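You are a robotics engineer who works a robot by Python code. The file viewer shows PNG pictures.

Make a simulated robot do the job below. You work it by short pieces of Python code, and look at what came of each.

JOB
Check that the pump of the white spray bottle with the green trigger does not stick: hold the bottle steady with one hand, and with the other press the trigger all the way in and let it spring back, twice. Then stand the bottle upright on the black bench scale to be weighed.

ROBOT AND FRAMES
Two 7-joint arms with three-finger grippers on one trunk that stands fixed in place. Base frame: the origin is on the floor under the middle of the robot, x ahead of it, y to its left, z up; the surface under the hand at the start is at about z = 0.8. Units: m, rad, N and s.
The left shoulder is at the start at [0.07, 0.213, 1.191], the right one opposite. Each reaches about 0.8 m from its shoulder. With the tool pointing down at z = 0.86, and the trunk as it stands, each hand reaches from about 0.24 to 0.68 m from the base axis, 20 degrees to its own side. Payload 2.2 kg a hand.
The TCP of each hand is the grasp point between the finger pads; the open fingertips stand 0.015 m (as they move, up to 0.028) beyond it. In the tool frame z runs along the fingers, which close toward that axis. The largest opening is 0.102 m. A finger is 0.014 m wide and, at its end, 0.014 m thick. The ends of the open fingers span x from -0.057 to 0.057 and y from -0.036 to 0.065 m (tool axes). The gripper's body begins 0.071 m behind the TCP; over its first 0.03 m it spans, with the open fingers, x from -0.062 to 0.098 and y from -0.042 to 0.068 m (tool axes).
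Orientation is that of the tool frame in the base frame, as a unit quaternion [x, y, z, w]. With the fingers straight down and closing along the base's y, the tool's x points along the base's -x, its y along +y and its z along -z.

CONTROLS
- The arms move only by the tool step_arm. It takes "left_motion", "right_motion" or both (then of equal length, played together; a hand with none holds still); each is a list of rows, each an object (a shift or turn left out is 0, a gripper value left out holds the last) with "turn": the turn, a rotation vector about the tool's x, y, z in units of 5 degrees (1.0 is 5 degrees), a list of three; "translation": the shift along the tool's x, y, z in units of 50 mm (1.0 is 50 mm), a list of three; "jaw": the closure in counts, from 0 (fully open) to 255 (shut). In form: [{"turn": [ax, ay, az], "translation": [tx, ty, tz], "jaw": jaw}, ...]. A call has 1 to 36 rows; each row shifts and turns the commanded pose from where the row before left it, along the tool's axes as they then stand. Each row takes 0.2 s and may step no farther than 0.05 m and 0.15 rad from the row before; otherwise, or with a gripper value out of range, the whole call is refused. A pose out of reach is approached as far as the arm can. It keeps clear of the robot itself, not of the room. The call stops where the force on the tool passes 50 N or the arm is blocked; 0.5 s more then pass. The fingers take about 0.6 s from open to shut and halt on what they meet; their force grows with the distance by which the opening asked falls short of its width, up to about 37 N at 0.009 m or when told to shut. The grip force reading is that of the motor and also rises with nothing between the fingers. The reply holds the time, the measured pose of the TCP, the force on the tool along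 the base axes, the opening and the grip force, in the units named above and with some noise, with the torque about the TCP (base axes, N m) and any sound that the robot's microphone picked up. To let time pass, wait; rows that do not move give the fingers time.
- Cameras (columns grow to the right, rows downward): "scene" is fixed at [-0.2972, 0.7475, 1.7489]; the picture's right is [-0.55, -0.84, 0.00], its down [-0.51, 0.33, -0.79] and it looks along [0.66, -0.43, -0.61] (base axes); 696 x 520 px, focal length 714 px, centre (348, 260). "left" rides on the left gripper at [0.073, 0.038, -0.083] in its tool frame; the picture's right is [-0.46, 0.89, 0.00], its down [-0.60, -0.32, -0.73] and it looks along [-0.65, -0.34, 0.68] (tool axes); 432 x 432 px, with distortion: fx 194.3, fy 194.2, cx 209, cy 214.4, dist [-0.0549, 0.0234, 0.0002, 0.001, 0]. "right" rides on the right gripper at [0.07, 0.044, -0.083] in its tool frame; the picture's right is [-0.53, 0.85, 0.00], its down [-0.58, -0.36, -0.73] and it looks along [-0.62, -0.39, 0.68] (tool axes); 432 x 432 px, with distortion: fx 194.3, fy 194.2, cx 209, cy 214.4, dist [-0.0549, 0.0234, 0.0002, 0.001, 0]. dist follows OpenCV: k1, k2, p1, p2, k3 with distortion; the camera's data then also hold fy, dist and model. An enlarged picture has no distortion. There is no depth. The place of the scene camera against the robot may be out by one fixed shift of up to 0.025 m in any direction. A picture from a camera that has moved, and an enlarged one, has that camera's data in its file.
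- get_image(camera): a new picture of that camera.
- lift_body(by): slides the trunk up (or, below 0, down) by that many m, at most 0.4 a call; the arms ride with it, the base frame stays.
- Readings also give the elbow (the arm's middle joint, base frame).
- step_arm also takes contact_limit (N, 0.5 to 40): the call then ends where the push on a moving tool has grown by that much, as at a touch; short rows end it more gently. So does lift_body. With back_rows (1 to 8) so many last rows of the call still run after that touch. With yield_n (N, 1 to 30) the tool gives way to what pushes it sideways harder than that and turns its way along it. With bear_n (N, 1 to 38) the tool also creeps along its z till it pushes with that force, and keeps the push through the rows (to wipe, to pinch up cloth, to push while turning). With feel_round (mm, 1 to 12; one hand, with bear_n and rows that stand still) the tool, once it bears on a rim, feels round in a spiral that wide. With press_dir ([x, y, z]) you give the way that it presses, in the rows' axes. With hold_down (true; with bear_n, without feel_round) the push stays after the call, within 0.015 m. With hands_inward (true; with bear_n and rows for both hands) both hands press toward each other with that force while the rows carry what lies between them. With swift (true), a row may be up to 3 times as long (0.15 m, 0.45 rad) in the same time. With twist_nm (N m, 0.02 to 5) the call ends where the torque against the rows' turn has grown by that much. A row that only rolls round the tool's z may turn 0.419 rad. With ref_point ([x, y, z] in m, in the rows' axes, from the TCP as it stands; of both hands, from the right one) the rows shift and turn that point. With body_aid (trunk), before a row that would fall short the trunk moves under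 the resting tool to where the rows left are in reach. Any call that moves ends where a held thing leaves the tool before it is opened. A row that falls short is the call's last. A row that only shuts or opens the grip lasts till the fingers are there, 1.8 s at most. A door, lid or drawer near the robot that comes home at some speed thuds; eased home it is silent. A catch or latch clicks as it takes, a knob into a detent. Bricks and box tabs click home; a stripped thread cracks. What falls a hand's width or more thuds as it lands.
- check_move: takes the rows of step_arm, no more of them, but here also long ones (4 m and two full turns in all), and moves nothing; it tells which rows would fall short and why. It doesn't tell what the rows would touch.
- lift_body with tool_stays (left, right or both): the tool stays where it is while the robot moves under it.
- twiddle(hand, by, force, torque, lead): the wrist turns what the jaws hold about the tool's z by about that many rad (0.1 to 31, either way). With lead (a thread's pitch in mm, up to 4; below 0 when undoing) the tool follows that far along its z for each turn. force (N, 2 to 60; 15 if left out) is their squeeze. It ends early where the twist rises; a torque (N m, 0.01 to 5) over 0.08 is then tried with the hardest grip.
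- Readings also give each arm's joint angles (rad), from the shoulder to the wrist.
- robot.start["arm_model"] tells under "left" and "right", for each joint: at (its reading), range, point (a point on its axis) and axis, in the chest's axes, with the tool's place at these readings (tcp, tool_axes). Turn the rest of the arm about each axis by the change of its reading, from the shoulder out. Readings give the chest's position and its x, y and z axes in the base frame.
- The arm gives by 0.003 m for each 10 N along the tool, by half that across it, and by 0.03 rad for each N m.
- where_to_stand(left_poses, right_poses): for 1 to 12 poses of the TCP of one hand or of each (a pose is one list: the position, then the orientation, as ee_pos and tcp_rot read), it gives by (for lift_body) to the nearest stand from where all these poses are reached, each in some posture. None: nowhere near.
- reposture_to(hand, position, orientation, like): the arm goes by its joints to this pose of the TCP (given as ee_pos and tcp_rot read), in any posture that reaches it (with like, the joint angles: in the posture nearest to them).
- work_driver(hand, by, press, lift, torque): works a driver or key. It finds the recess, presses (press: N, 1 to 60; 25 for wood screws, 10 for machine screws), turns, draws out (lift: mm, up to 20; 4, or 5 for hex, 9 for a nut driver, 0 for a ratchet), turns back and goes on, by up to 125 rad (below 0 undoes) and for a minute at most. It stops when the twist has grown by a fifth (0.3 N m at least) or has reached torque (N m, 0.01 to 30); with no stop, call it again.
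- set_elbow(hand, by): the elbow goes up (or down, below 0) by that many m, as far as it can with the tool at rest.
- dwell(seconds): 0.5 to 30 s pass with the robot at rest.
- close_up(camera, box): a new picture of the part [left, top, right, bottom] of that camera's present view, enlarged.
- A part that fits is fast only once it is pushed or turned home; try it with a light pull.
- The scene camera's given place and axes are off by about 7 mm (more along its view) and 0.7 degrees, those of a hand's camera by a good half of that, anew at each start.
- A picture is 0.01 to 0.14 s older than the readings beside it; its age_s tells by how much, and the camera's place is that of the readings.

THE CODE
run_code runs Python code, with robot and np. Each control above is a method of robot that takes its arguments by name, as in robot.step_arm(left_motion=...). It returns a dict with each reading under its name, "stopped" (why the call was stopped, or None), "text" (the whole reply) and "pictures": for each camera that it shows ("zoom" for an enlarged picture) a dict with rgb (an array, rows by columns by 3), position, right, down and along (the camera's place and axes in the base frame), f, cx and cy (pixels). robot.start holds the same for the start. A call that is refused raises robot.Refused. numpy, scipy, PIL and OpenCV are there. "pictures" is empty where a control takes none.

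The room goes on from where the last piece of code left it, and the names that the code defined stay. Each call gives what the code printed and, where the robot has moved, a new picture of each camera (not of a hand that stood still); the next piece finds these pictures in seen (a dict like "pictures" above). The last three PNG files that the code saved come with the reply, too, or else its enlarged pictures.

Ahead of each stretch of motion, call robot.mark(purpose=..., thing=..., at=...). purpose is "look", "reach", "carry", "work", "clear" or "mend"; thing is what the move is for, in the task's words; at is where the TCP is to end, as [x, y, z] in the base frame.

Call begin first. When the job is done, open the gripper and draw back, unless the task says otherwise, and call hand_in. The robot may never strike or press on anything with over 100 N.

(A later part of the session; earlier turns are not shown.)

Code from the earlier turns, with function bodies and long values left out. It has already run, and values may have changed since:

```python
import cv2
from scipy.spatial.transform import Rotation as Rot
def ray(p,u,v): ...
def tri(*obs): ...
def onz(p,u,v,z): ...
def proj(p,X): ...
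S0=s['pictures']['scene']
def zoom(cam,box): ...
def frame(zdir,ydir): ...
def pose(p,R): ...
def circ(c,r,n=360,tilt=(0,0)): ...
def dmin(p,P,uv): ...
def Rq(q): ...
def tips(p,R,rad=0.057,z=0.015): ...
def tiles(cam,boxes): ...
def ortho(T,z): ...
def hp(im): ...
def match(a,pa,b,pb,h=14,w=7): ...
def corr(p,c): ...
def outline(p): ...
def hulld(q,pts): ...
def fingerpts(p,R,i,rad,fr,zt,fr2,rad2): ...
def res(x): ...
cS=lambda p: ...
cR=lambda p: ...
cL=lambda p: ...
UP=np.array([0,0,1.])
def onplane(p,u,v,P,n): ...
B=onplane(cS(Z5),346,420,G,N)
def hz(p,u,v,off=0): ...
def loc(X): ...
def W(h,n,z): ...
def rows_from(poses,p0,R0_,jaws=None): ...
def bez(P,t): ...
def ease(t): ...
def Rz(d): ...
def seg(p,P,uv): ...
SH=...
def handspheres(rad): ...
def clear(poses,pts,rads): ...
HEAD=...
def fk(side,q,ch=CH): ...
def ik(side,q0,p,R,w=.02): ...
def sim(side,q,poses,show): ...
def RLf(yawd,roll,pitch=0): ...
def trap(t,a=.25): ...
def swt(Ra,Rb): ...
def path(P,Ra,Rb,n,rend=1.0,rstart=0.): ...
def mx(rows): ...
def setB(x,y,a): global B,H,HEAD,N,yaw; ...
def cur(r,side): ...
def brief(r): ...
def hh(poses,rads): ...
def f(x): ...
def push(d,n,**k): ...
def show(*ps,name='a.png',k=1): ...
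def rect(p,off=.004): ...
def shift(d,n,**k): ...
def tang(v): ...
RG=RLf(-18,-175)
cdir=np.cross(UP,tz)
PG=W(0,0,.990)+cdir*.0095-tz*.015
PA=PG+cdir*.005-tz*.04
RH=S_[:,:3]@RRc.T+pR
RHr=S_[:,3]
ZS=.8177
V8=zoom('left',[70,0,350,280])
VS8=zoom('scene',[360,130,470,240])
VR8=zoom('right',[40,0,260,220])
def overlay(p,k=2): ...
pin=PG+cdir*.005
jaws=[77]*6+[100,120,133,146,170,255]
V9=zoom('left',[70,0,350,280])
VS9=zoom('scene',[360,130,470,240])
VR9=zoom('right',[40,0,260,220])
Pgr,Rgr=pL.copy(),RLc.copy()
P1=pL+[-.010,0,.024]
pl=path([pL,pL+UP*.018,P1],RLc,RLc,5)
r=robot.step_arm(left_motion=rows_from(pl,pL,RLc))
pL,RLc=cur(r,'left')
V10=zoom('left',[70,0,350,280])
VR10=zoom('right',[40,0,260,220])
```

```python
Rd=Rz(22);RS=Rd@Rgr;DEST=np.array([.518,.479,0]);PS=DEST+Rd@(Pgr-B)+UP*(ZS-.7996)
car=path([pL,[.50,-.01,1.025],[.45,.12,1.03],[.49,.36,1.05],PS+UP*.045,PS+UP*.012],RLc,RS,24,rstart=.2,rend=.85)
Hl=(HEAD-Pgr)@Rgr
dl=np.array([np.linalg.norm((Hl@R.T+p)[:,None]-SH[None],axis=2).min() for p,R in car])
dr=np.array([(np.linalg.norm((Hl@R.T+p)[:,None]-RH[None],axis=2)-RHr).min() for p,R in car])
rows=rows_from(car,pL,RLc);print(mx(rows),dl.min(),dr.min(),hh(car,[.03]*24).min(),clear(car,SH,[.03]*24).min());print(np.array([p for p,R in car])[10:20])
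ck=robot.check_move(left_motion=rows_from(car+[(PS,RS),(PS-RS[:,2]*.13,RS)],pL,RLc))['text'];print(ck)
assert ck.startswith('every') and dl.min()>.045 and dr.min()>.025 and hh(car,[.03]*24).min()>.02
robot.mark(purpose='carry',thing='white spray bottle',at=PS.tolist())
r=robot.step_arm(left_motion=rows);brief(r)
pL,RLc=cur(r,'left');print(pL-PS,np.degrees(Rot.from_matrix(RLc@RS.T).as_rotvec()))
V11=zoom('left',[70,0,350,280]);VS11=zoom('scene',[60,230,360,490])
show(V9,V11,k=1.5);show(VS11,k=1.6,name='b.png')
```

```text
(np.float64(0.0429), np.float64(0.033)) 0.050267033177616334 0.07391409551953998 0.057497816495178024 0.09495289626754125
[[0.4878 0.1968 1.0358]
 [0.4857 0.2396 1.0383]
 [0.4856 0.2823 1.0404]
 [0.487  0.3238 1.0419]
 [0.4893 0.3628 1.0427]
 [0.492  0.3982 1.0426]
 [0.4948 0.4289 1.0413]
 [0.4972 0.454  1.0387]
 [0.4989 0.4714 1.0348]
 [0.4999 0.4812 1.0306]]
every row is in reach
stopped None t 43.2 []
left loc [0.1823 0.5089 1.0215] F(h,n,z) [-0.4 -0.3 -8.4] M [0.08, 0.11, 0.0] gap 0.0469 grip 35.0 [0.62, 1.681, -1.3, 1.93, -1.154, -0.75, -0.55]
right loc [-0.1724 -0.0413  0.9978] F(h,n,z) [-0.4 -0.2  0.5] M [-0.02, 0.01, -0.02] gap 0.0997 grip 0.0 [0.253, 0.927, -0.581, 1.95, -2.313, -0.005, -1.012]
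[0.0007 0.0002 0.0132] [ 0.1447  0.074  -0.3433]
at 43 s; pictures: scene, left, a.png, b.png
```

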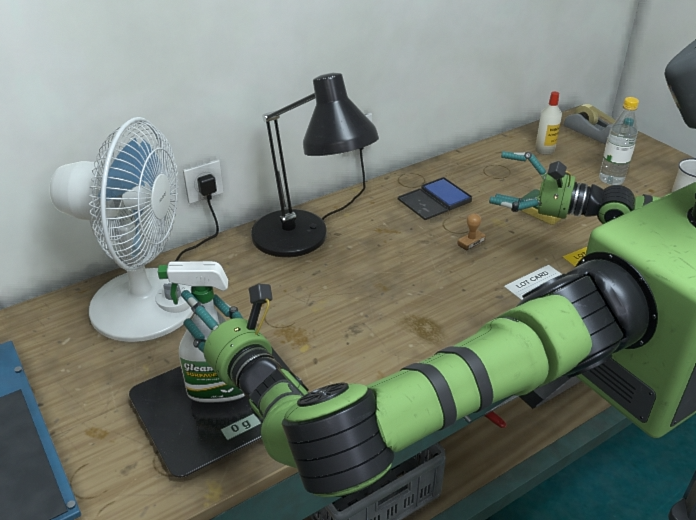

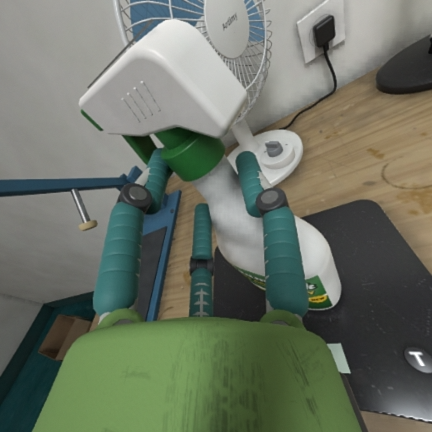

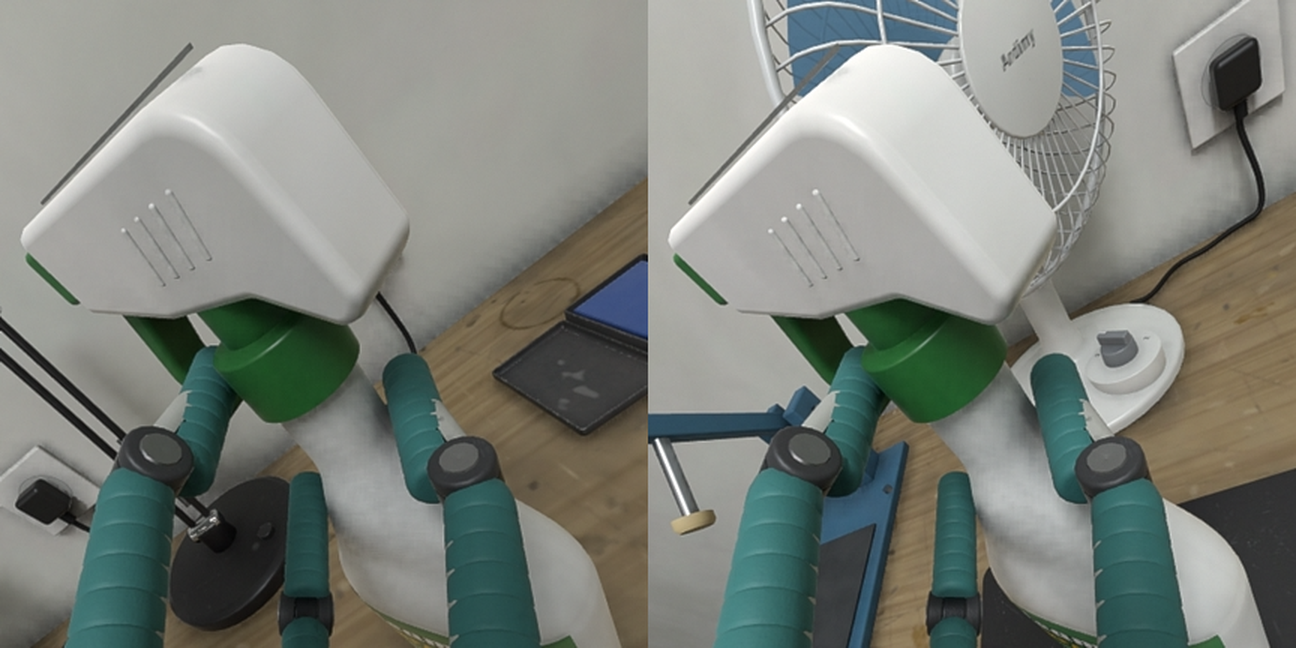

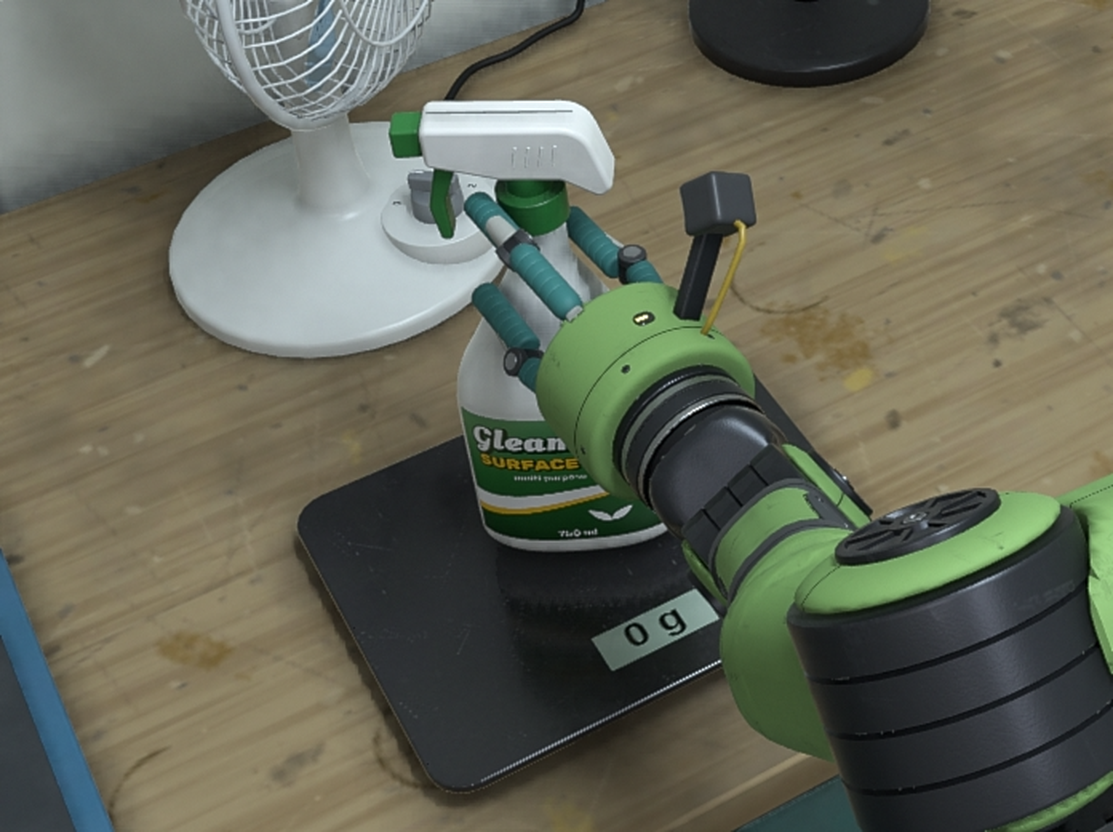

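```python
zs=[.004,.008,.011,.013,.0143]
robot.mark(purpose='carry',thing='white spray bottle',at=PS.tolist())
r=robot.step_arm(left_motion=rows_from([(pL-UP*z,RLc) for z in zs],pL,RLc),contact_limit=14);brief(r)
pL,RLc=cur(r,'left');print(pL-PS,np.degrees(Rot.from_matrix(RLc@RS.T).as_rotvec()))
VS12=zoom('scene',[60,230,360,490])
```

```text
stopped None t 45.2 []
left loc [0.1819 0.5092 1.0086] F(h,n,z) [ 0.1  1.5 -4.5] M [0.1, 0.22, -0.03] gap 0.0469 grip 35.1 [0.606, 1.649, -1.312, 1.901, -1.18, -0.773, -0.536]
right loc [-0.173  -0.0413  0.998 ] F(h,n,z) [ 0.9 -0.4  0. ] M [0.0, -0.05, -0.02] gap 0.0997 grip 0.0 [0.253, 0.927, -0.583, 1.95, -2.313, -0.005, -1.012]
[0.0002 0.0002 0.0003] [ 0.1453  0.0667 -0.1815]
at 45 s; pictures: scene, left, 154_zoom.png
```

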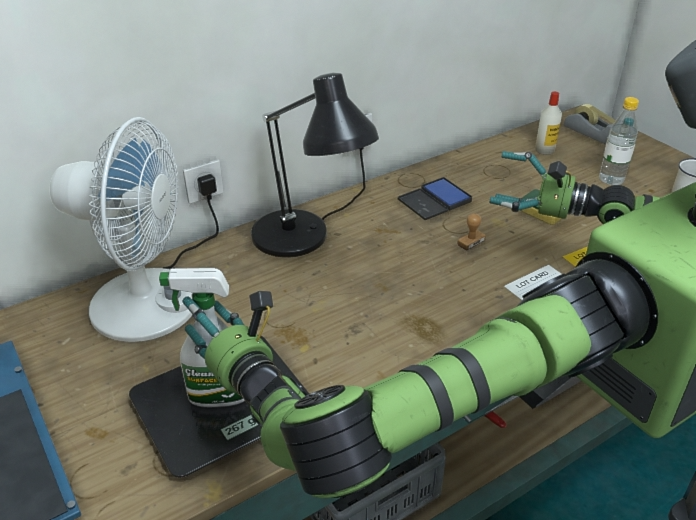

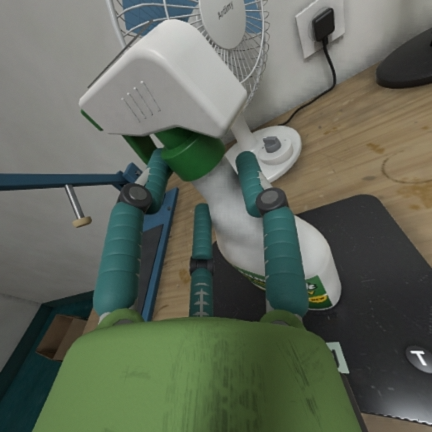

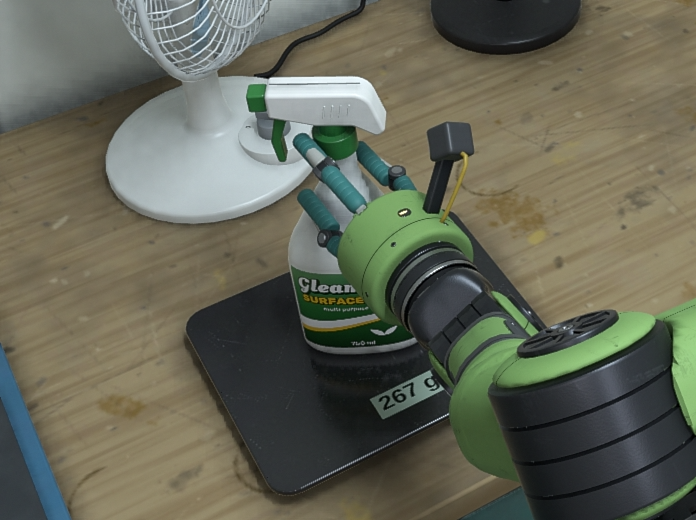

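```python
tz2=RLc[:,2].copy();tz2[2]=0;tz2/=np.linalg.norm(tz2);c2=np.cross(UP,tz2)
pd=pL-UP*.0012;po=pd+c2*.005;PE=po-tz2*.14+UP*.015
pl=[(pd,RLc),(pd,RLc),(pd+c2*.0005,RLc),(pd+c2*.002,RLc),(pd+c2*.004,RLc),(po,RLc)]+path([po,po-tz2*.08,PE],RLc,RLc,9)
jaws=[200,148,130,105,77,77]+[77,77,77,60,30,0,0,0,0]
rows=rows_from(pl,pL,RLc,jaws);ck=robot.check_move(left_motion=rows)['text'];print(ck);assert ck.startswith('every')
robot.mark(purpose='clear',thing='white spray bottle',at=PE.tolist())
r=robot.step_arm(left_motion=rows);brief(r)
V13=zoom('left',[90,0,400,310]);VS13=zoom('scene',[60,230,360,490])
show(V13,k=2);show(VS13,k=1.6,name='b.png')
Sn=robot.get_image(camera='scene')['pictures']['scene']
show(dict(rgb=((S0['rgb'].astype(int)+Sn['rgb'])//2).astype('u1')),k=1.8,name='c.png')
```

```text
every row is in reach
stopped None t 49.4 []
left loc [0.0679 0.5892 1.0218] F(h,n,z) [ 0.3  0.7 -0.4] M [0.0, -0.01, -0.02] gap 0.0997 grip 0.1 [0.543, 1.977, -1.642, 2.196, -1.414, -1.114, -0.372]
right loc [-0.1753 -0.0424  0.9987] F(h,n,z) [-0.3  0.3 -0.4] M [0.02, 0.02, 0.0] gap 0.0997 grip 0.0 [0.253, 0.927, -0.585, 1.948, -2.313, -0.009, -1.012]
at 49 s; pictures: scene, left, a.png, b.png, c.png
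```

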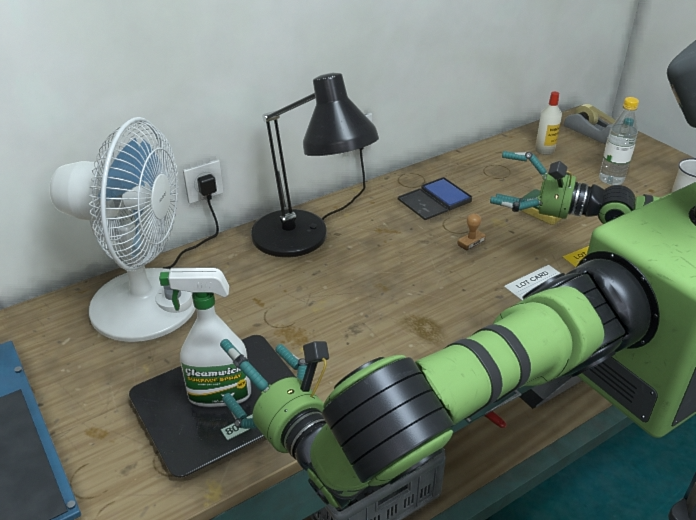

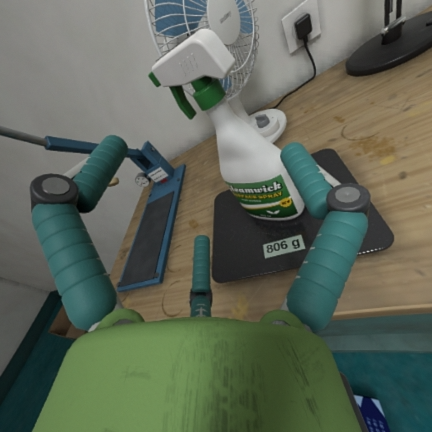

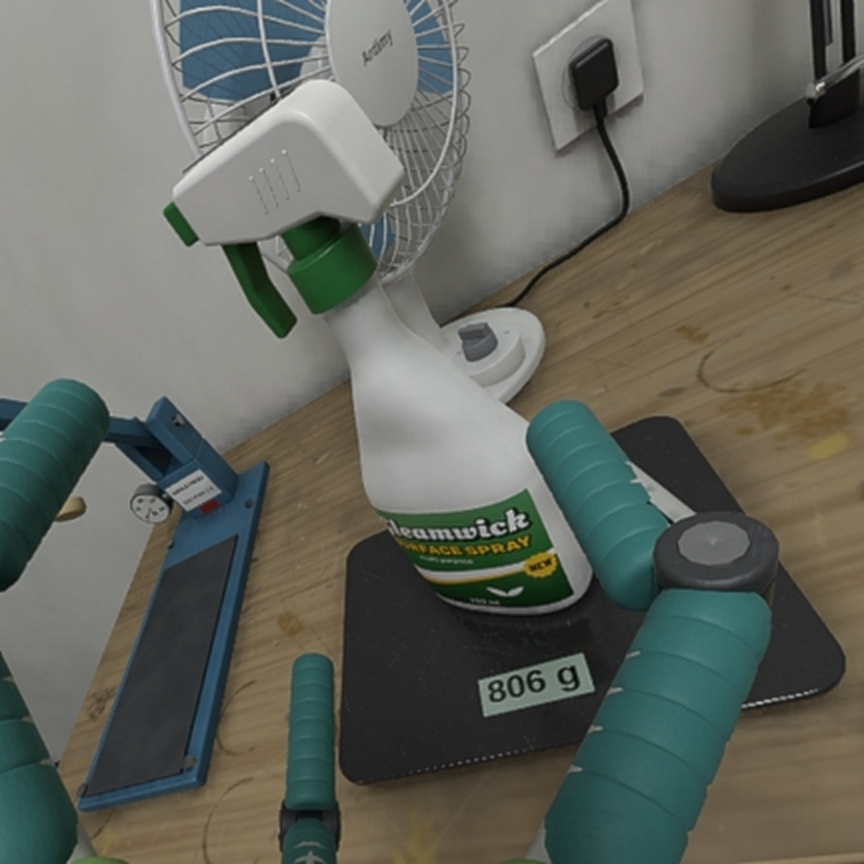

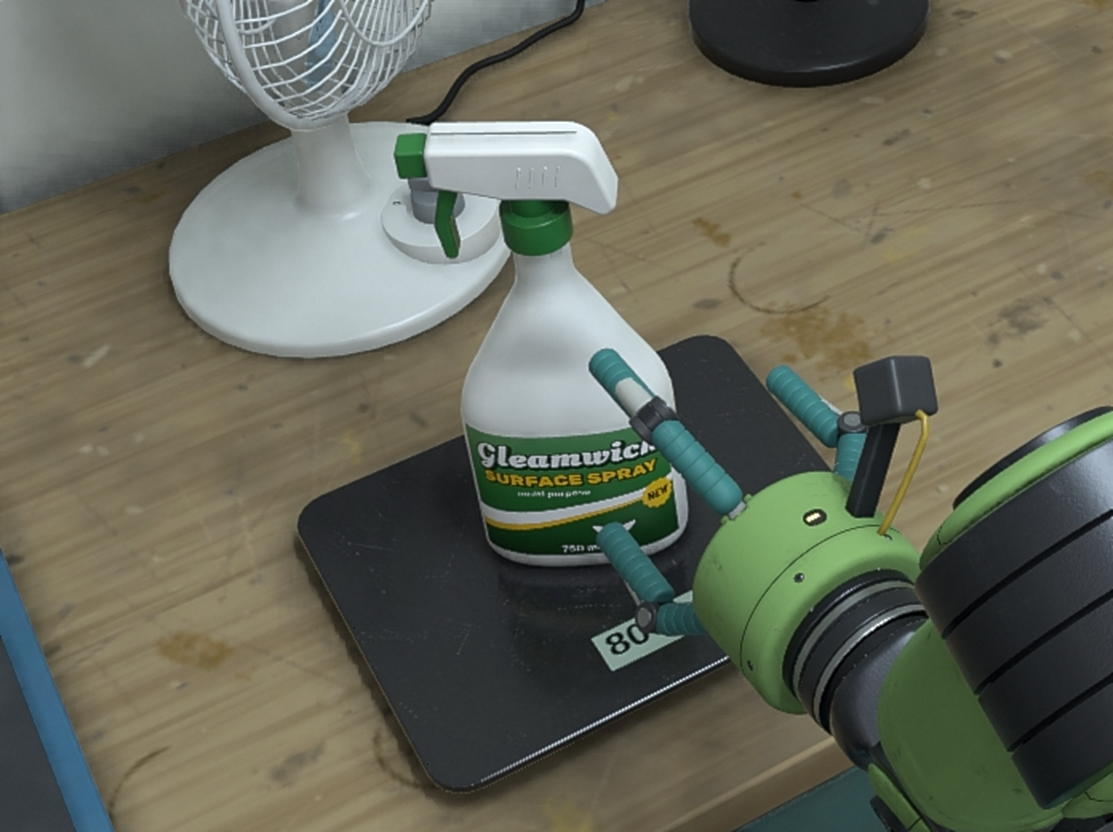

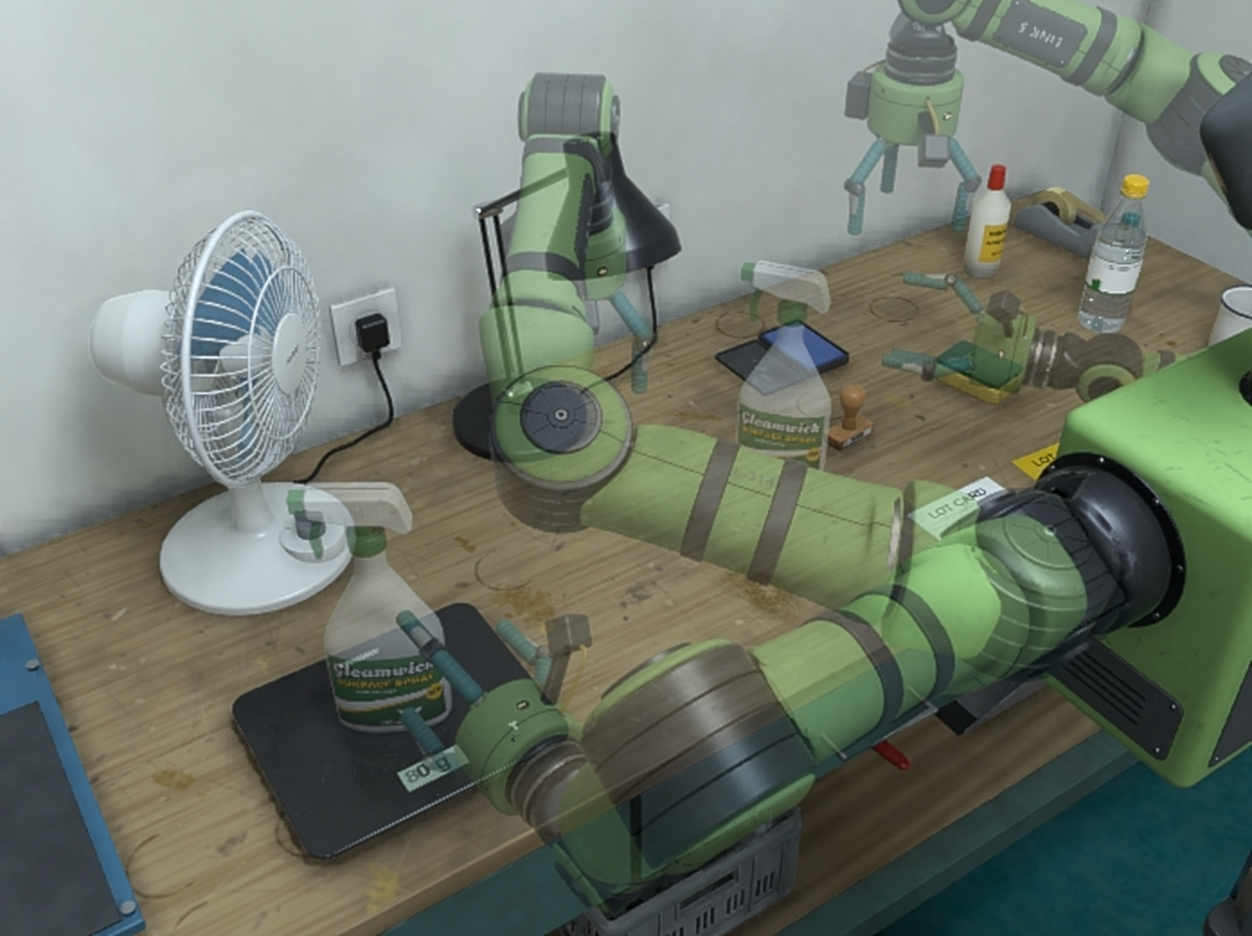

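Request:
hand_in()

```text
Handed in.
```

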